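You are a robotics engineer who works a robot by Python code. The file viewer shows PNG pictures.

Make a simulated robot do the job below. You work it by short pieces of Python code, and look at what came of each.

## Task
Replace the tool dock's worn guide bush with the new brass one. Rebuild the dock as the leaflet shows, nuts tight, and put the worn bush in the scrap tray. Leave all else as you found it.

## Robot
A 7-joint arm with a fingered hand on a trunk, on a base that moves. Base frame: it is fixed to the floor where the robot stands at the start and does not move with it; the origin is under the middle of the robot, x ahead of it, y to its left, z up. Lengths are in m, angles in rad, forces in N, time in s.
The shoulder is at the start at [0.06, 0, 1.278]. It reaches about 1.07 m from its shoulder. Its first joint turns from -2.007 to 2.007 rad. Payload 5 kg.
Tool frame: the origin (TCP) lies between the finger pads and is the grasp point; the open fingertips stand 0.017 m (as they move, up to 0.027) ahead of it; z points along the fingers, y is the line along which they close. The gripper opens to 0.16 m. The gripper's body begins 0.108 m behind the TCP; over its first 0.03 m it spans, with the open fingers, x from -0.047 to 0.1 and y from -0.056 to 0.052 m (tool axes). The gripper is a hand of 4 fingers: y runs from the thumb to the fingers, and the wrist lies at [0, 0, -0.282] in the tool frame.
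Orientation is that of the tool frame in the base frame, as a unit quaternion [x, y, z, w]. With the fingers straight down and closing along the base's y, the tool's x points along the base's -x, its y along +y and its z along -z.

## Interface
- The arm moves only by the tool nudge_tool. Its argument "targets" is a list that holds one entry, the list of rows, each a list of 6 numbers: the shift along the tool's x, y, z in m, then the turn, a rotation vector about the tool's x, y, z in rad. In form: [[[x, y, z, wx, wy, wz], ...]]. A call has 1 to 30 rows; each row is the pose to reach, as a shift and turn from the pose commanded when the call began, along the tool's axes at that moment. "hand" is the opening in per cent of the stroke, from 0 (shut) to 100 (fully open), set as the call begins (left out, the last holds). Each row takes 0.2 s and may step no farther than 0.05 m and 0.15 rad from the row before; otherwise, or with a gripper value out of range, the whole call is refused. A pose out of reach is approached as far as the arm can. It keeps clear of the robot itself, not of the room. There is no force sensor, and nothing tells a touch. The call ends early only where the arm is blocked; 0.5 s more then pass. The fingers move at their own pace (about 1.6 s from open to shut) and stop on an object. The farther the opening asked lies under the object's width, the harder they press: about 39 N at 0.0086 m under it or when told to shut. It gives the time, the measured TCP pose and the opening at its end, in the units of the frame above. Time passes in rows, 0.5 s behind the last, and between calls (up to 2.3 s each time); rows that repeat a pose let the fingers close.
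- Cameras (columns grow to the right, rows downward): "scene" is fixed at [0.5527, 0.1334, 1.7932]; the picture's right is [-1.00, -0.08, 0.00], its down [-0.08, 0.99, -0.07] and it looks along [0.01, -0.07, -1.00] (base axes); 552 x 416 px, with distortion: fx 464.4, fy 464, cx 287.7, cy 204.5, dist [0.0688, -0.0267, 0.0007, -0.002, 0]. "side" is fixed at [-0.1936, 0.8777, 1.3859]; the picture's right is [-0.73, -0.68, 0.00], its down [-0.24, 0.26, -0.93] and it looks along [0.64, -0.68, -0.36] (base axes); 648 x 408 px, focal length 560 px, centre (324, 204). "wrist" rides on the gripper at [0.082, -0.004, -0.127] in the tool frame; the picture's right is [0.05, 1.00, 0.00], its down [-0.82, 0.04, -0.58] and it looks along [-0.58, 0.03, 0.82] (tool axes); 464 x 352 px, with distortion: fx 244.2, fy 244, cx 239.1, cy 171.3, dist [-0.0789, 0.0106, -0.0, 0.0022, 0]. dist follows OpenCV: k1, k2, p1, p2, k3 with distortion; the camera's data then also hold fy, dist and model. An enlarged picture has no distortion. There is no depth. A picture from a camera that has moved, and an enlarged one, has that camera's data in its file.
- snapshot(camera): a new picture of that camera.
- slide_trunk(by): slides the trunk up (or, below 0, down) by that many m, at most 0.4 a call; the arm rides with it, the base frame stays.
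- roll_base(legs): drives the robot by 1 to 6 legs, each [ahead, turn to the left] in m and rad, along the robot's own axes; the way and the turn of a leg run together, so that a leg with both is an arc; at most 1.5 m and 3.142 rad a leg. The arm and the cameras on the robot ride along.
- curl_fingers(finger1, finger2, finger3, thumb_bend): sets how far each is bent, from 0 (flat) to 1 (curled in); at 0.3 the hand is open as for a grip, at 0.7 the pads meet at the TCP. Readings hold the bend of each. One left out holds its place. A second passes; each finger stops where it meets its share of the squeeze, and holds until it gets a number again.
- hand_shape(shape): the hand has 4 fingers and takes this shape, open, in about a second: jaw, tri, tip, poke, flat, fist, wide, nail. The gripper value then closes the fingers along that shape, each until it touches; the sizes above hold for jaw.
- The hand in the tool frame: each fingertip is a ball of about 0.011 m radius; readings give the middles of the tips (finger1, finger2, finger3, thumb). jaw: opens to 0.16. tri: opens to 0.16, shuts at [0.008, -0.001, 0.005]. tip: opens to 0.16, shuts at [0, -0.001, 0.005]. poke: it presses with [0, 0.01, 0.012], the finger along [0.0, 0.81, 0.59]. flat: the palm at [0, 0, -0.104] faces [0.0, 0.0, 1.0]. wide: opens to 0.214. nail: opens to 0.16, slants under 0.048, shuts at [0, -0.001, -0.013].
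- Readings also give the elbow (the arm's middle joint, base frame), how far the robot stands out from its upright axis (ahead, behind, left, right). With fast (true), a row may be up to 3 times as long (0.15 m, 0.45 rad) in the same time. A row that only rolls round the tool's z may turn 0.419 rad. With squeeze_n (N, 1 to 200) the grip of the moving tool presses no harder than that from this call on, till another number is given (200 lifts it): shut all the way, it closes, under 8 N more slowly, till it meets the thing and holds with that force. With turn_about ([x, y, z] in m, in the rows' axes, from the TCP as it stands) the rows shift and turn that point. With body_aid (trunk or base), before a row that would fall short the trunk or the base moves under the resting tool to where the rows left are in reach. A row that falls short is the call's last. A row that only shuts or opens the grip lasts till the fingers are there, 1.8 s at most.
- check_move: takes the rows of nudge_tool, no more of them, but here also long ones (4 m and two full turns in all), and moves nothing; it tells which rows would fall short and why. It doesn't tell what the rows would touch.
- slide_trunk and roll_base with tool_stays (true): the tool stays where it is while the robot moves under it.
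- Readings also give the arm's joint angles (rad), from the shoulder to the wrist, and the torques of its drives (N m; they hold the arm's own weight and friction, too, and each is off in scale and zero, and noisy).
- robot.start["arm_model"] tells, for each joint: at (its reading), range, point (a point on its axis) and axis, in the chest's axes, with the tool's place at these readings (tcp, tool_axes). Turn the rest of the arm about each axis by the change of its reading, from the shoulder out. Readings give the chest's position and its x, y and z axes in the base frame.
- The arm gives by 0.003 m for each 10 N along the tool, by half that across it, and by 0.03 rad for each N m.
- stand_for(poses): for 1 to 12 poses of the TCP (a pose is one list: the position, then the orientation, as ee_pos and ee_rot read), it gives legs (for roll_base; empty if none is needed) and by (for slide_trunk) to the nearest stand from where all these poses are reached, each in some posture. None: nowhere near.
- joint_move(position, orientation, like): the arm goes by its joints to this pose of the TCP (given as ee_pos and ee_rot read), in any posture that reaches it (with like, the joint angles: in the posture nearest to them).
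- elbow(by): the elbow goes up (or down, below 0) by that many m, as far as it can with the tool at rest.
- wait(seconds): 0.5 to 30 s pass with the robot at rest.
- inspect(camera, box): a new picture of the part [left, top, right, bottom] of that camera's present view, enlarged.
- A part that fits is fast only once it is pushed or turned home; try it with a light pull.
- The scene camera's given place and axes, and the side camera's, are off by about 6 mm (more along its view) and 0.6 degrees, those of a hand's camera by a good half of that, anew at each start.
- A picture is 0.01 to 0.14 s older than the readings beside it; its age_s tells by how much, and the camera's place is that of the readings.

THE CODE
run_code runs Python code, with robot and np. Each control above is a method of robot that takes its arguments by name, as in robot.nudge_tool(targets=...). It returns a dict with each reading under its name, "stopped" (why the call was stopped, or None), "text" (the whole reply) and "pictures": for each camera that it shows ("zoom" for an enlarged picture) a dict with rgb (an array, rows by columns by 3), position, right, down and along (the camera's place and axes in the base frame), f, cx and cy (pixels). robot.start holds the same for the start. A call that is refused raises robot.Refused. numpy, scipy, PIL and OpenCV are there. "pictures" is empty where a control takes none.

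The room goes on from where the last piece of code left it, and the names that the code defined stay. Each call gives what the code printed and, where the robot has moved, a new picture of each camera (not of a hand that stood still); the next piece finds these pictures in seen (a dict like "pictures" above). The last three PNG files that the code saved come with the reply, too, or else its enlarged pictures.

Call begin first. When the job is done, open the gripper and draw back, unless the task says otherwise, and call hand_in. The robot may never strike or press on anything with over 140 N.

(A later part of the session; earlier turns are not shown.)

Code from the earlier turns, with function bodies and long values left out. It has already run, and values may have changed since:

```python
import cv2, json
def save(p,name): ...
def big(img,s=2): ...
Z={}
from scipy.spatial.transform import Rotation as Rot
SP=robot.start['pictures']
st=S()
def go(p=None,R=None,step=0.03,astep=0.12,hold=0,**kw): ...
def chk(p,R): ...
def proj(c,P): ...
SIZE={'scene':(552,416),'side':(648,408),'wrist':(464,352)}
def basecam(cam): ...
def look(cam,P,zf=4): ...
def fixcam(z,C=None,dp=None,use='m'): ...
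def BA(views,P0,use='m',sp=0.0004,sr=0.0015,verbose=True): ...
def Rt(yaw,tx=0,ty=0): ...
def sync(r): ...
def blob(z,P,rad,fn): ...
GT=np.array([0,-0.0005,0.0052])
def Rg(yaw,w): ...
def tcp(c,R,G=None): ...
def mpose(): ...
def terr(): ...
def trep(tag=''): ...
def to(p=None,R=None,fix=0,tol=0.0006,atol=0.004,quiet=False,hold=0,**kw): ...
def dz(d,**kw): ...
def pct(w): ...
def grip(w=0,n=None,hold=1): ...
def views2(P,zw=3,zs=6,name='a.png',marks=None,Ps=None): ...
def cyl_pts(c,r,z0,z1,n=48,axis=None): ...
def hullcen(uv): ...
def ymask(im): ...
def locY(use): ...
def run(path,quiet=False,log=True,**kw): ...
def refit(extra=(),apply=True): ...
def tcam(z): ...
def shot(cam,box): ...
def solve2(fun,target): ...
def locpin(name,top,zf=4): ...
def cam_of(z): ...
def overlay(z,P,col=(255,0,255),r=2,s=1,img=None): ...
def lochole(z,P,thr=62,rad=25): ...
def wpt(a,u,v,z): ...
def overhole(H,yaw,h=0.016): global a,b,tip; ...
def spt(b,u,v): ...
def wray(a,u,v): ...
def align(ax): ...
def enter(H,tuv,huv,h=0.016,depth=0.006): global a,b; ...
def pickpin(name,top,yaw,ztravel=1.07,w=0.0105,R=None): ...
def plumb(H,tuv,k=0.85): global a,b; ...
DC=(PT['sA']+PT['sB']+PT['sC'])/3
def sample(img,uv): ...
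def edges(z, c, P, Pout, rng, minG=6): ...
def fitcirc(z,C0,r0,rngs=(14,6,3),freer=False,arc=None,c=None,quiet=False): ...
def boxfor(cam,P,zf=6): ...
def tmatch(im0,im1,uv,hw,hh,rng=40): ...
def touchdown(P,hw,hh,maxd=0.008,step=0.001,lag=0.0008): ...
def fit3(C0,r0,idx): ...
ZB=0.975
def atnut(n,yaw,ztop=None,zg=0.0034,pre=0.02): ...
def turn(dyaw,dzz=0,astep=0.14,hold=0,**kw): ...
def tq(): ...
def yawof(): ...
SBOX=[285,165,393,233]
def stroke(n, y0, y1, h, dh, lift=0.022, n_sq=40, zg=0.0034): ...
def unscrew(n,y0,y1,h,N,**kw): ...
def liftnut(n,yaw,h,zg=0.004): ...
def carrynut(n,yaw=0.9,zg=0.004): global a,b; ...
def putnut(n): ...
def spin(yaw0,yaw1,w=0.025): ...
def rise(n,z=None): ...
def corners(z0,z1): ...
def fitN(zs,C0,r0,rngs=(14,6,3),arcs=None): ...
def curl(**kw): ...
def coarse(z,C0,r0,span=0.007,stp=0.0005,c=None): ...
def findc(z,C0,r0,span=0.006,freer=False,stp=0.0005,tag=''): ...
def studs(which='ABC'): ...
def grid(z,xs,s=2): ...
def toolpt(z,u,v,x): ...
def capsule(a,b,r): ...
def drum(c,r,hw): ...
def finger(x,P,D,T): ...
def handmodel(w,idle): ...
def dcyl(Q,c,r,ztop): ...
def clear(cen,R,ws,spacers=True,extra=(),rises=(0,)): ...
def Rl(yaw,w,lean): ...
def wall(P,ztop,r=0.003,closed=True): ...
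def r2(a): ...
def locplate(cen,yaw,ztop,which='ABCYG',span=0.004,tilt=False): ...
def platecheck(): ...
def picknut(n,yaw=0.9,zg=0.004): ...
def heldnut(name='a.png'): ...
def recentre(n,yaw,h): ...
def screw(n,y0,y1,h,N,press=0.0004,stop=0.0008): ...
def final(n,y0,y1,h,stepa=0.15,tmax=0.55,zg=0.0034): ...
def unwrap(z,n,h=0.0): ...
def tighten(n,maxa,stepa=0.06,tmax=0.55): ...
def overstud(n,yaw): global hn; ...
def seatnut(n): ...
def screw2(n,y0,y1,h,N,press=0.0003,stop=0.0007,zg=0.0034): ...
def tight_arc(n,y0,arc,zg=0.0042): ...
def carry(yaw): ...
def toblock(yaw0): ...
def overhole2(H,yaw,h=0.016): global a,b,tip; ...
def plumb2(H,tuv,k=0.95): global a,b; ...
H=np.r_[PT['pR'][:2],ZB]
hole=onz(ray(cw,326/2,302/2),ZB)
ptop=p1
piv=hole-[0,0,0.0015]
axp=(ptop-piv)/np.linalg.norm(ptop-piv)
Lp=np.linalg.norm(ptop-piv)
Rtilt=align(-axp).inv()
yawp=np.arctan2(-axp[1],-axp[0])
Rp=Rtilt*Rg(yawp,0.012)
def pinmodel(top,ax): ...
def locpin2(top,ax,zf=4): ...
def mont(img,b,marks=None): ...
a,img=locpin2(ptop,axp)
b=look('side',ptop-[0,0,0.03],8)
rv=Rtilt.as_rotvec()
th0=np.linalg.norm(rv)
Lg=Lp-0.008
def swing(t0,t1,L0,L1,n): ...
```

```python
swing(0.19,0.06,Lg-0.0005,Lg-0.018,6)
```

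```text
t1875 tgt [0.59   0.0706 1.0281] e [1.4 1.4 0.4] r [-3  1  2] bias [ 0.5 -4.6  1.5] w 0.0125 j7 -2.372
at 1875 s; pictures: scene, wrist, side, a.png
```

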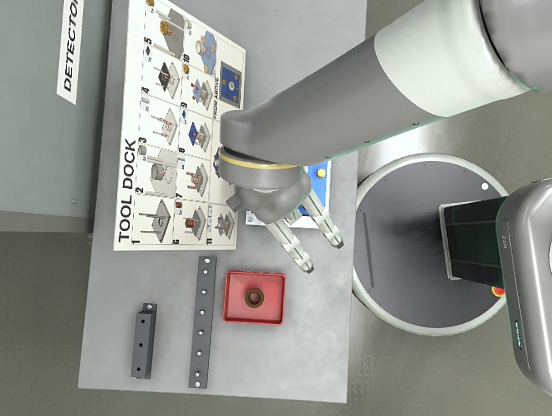

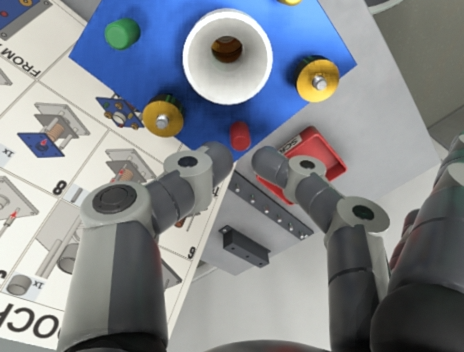

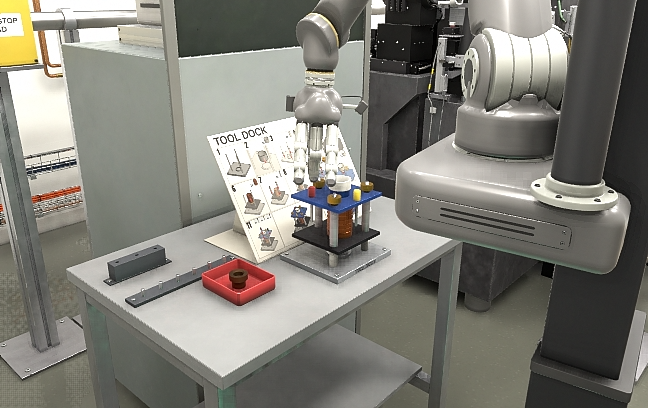

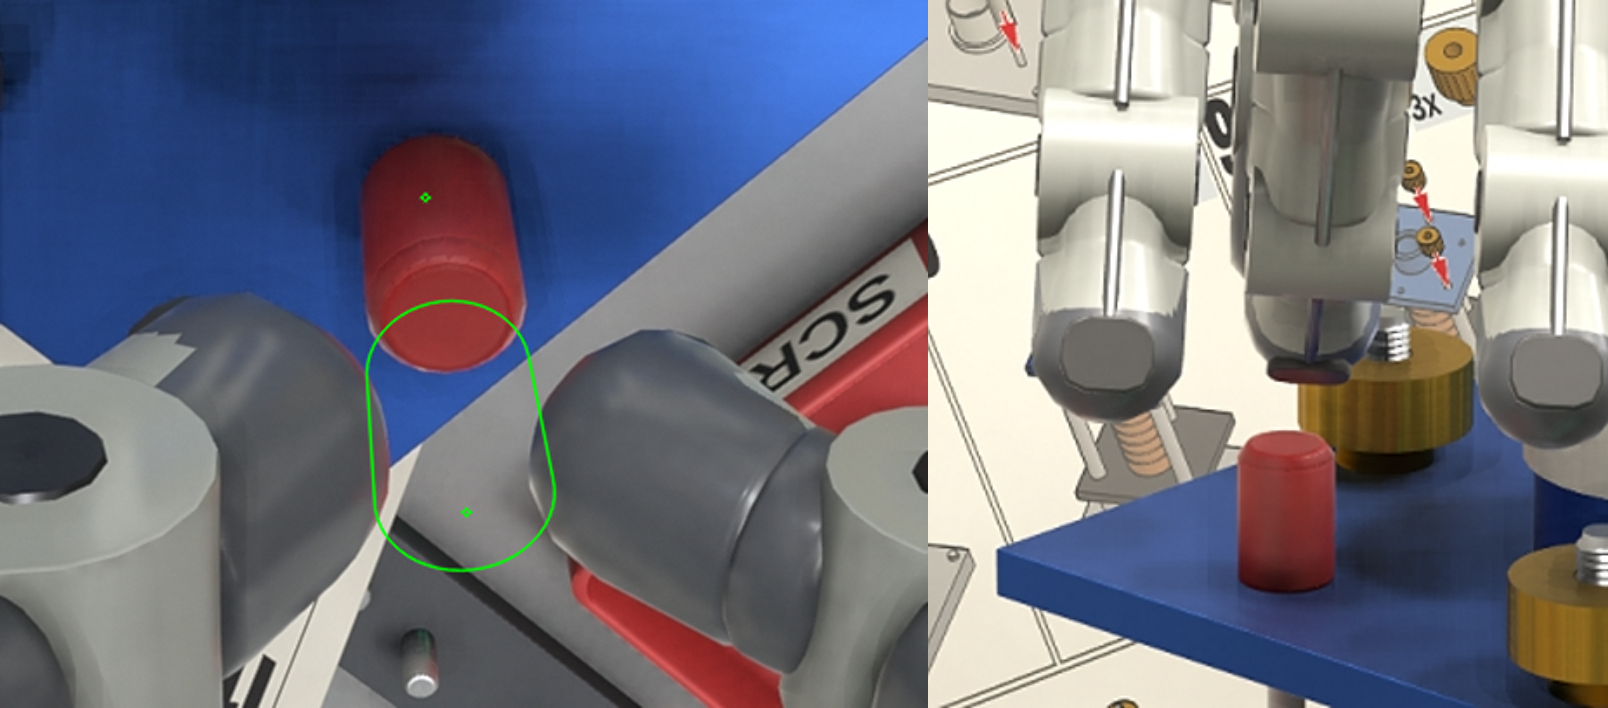

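```python
grip(0.03); dz(0.04,step=0.012,quiet=True); st.bP[:]=0
R=Rg(0,0.025); to(tcp([0.56,0.05,1.11],R),R,quiet=True,hand=pct(0.08))
w1=look('wrist',np.r_[DC[:2],ZB],2.5)['rgb']
r=robot.elbow(by=0.15); st.last=r
to(tcp([0.50,0.30,1.15],R),R,quiet=True)
s=shot('side',SBOX)
print([ (n,np.round(rise(n,s)[:2],2)) for n in 'ABC'])
save(np.hstack([Z['side0']['rgb'],s['rgb']]),'a.png')
save(big(w1,2),'b.png')
print(Z.keys()); print({k:(v.get('box'),v['rgb'].shape) for k,v in Z.items() if isinstance(v,dict) and 'rgb' in v})
```

```text
grip t1876 tgt [0.59   0.0706 1.0281] e [1.2 1.5 0.5] r [-3  1  2] bias [ 0.5 -4.6  1.5] w 0.031 j7 -2.37
  tips [-0.0002, 0.0259, 0.0059] [-0.0011, -0.0277, 0.0047]
[('A', array([-0.32,  0.99])), ('B', array([-0.31,  0.98])), ('C', array([-0.29,  0.99]))]
dict_keys(['top0', 'rack0', 'rackS', 'side0', 'side1'])
{'top0': (None, (417, 552, 3)), 'rack0': (None, (417, 552, 3)), 'rackS': (None, (408, 648, 3)), 'side0': (None, (408, 648, 3)), 'side1': (None, (408, 648, 3))}
at 1882 s; pictures: scene, wrist, side, a.png, b.png
```

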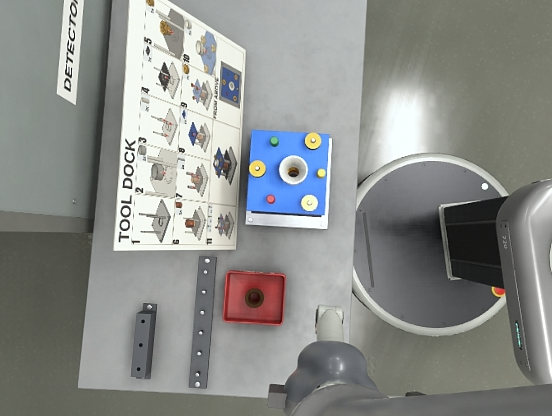

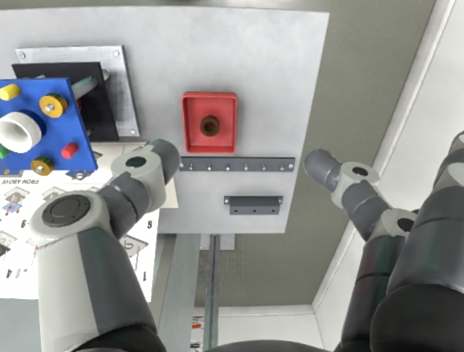

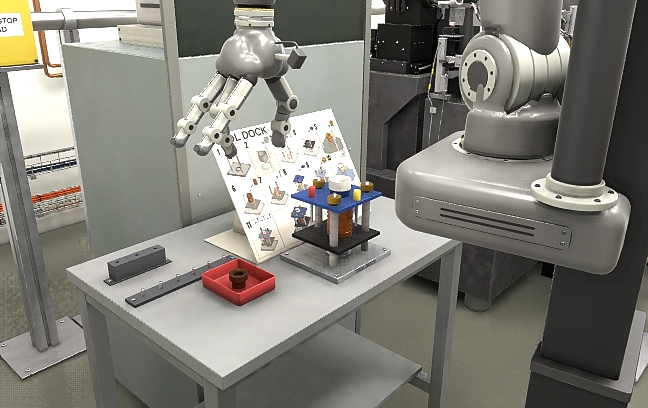

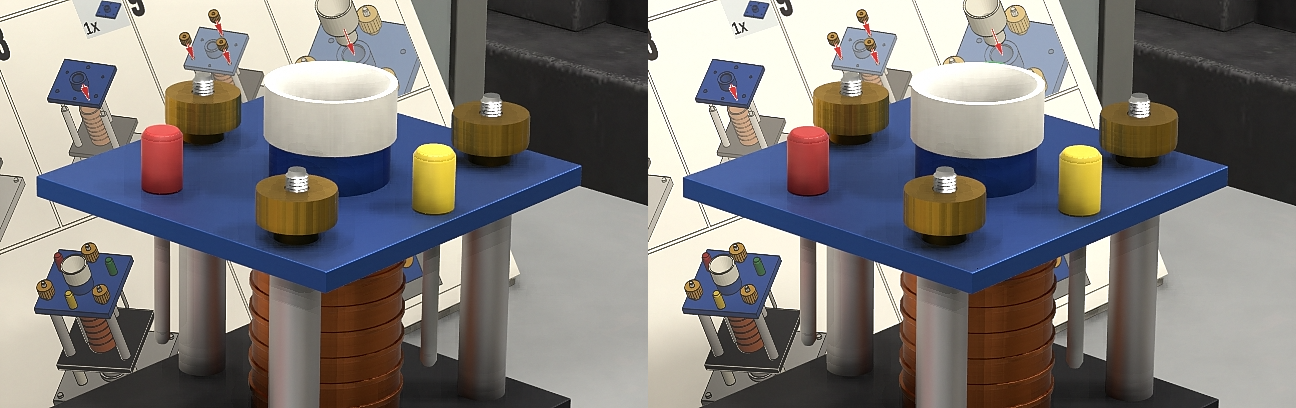

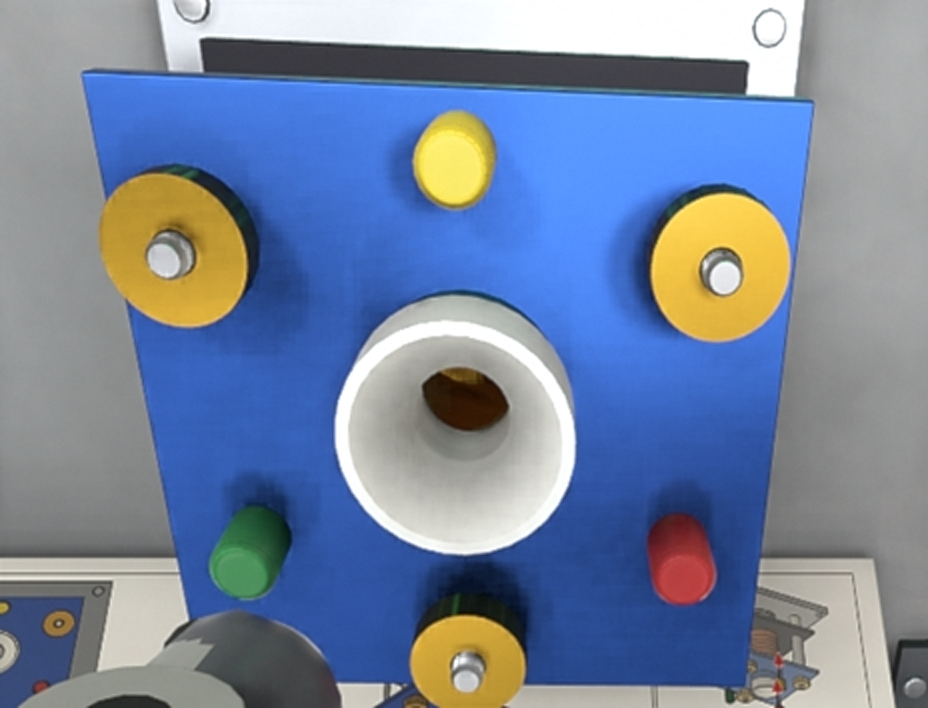

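```python
to(tcp([0.45,0.42,1.2],R),R,quiet=True,hand=100)
p0=robot.start['pictures']
sc=robot.snapshot(camera='scene')['pictures']['scene']['rgb']; sd=robot.snapshot(camera='side')['pictures']['side']['rgb']
save(np.vstack([big(np.hstack([p0['scene']['rgb'][:,60:380],sc[:,60:380]]),2),cv2.resize(np.hstack([p0['side']['rgb'][100:340,60:460],sd[100:340,60:460]]),(1280,384))]),'a.png')
def samebox(z):
    W,Hh=SIZE[z['cam']]; f0=SP[z['cam']]['f']; k=z['f']/f0; l=SP[z['cam']]['cx']-z['cx']/k; t=SP[z['cam']]['cy']-z['cy']/k
    return shot(z['cam'],[l,t,l+z['rgb'].shape[1]/k,t+z['rgb'].shape[0]/k])['rgb']
s1=samebox(Z['side1']); save(np.hstack([Z['side1']['rgb'],cv2.resize(s1,(648,408))]),'b.png')
save(np.hstack([cv2.resize(look('side',[0.61,0.25,0.84],6)['rgb'],(660,416)),cv2.resize(look('scene',[0.5583,0.0232,0.95],6)['rgb'],(552,416))]),'c.png')
```

```text
at 1883 s; pictures: scene, wrist, side, a.png, b.png, c.png
```

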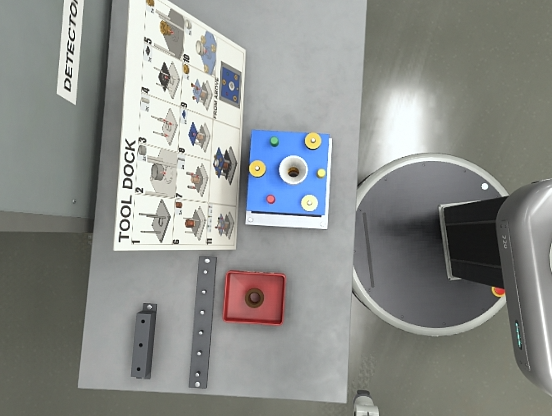

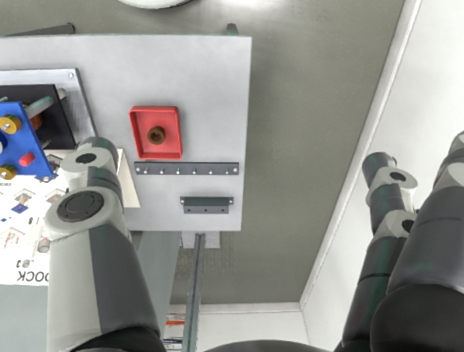

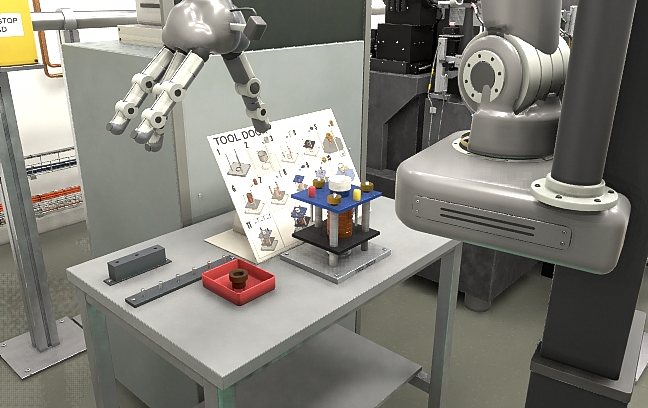

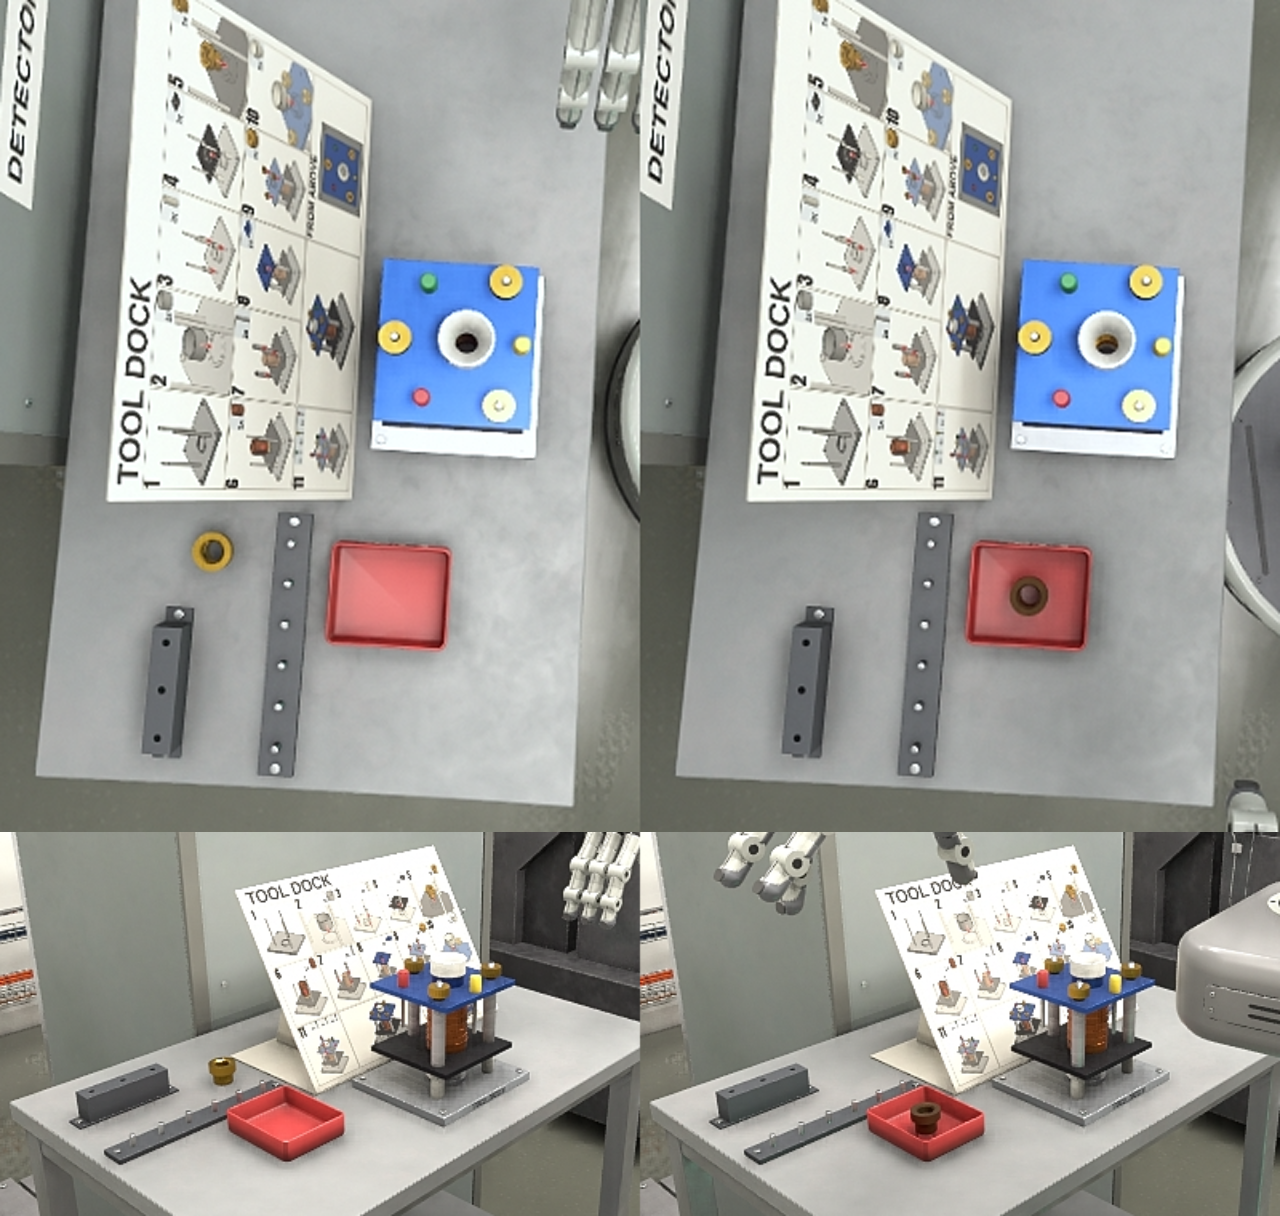

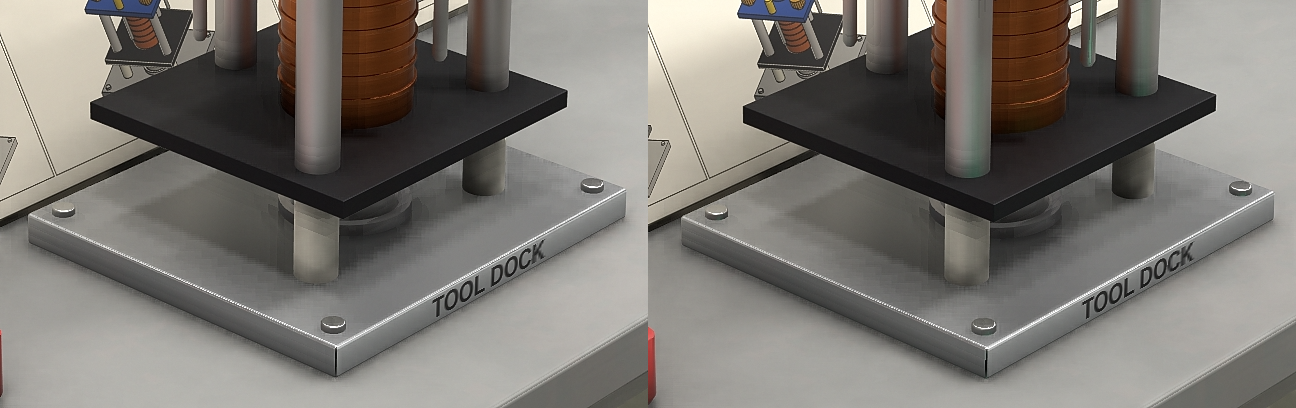

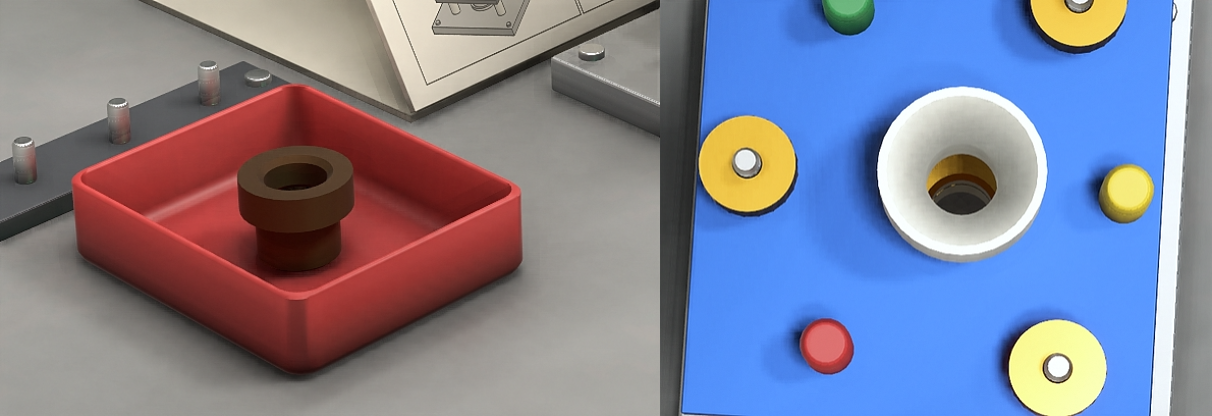

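Request:
hand_in()

```text
Handed in.
```

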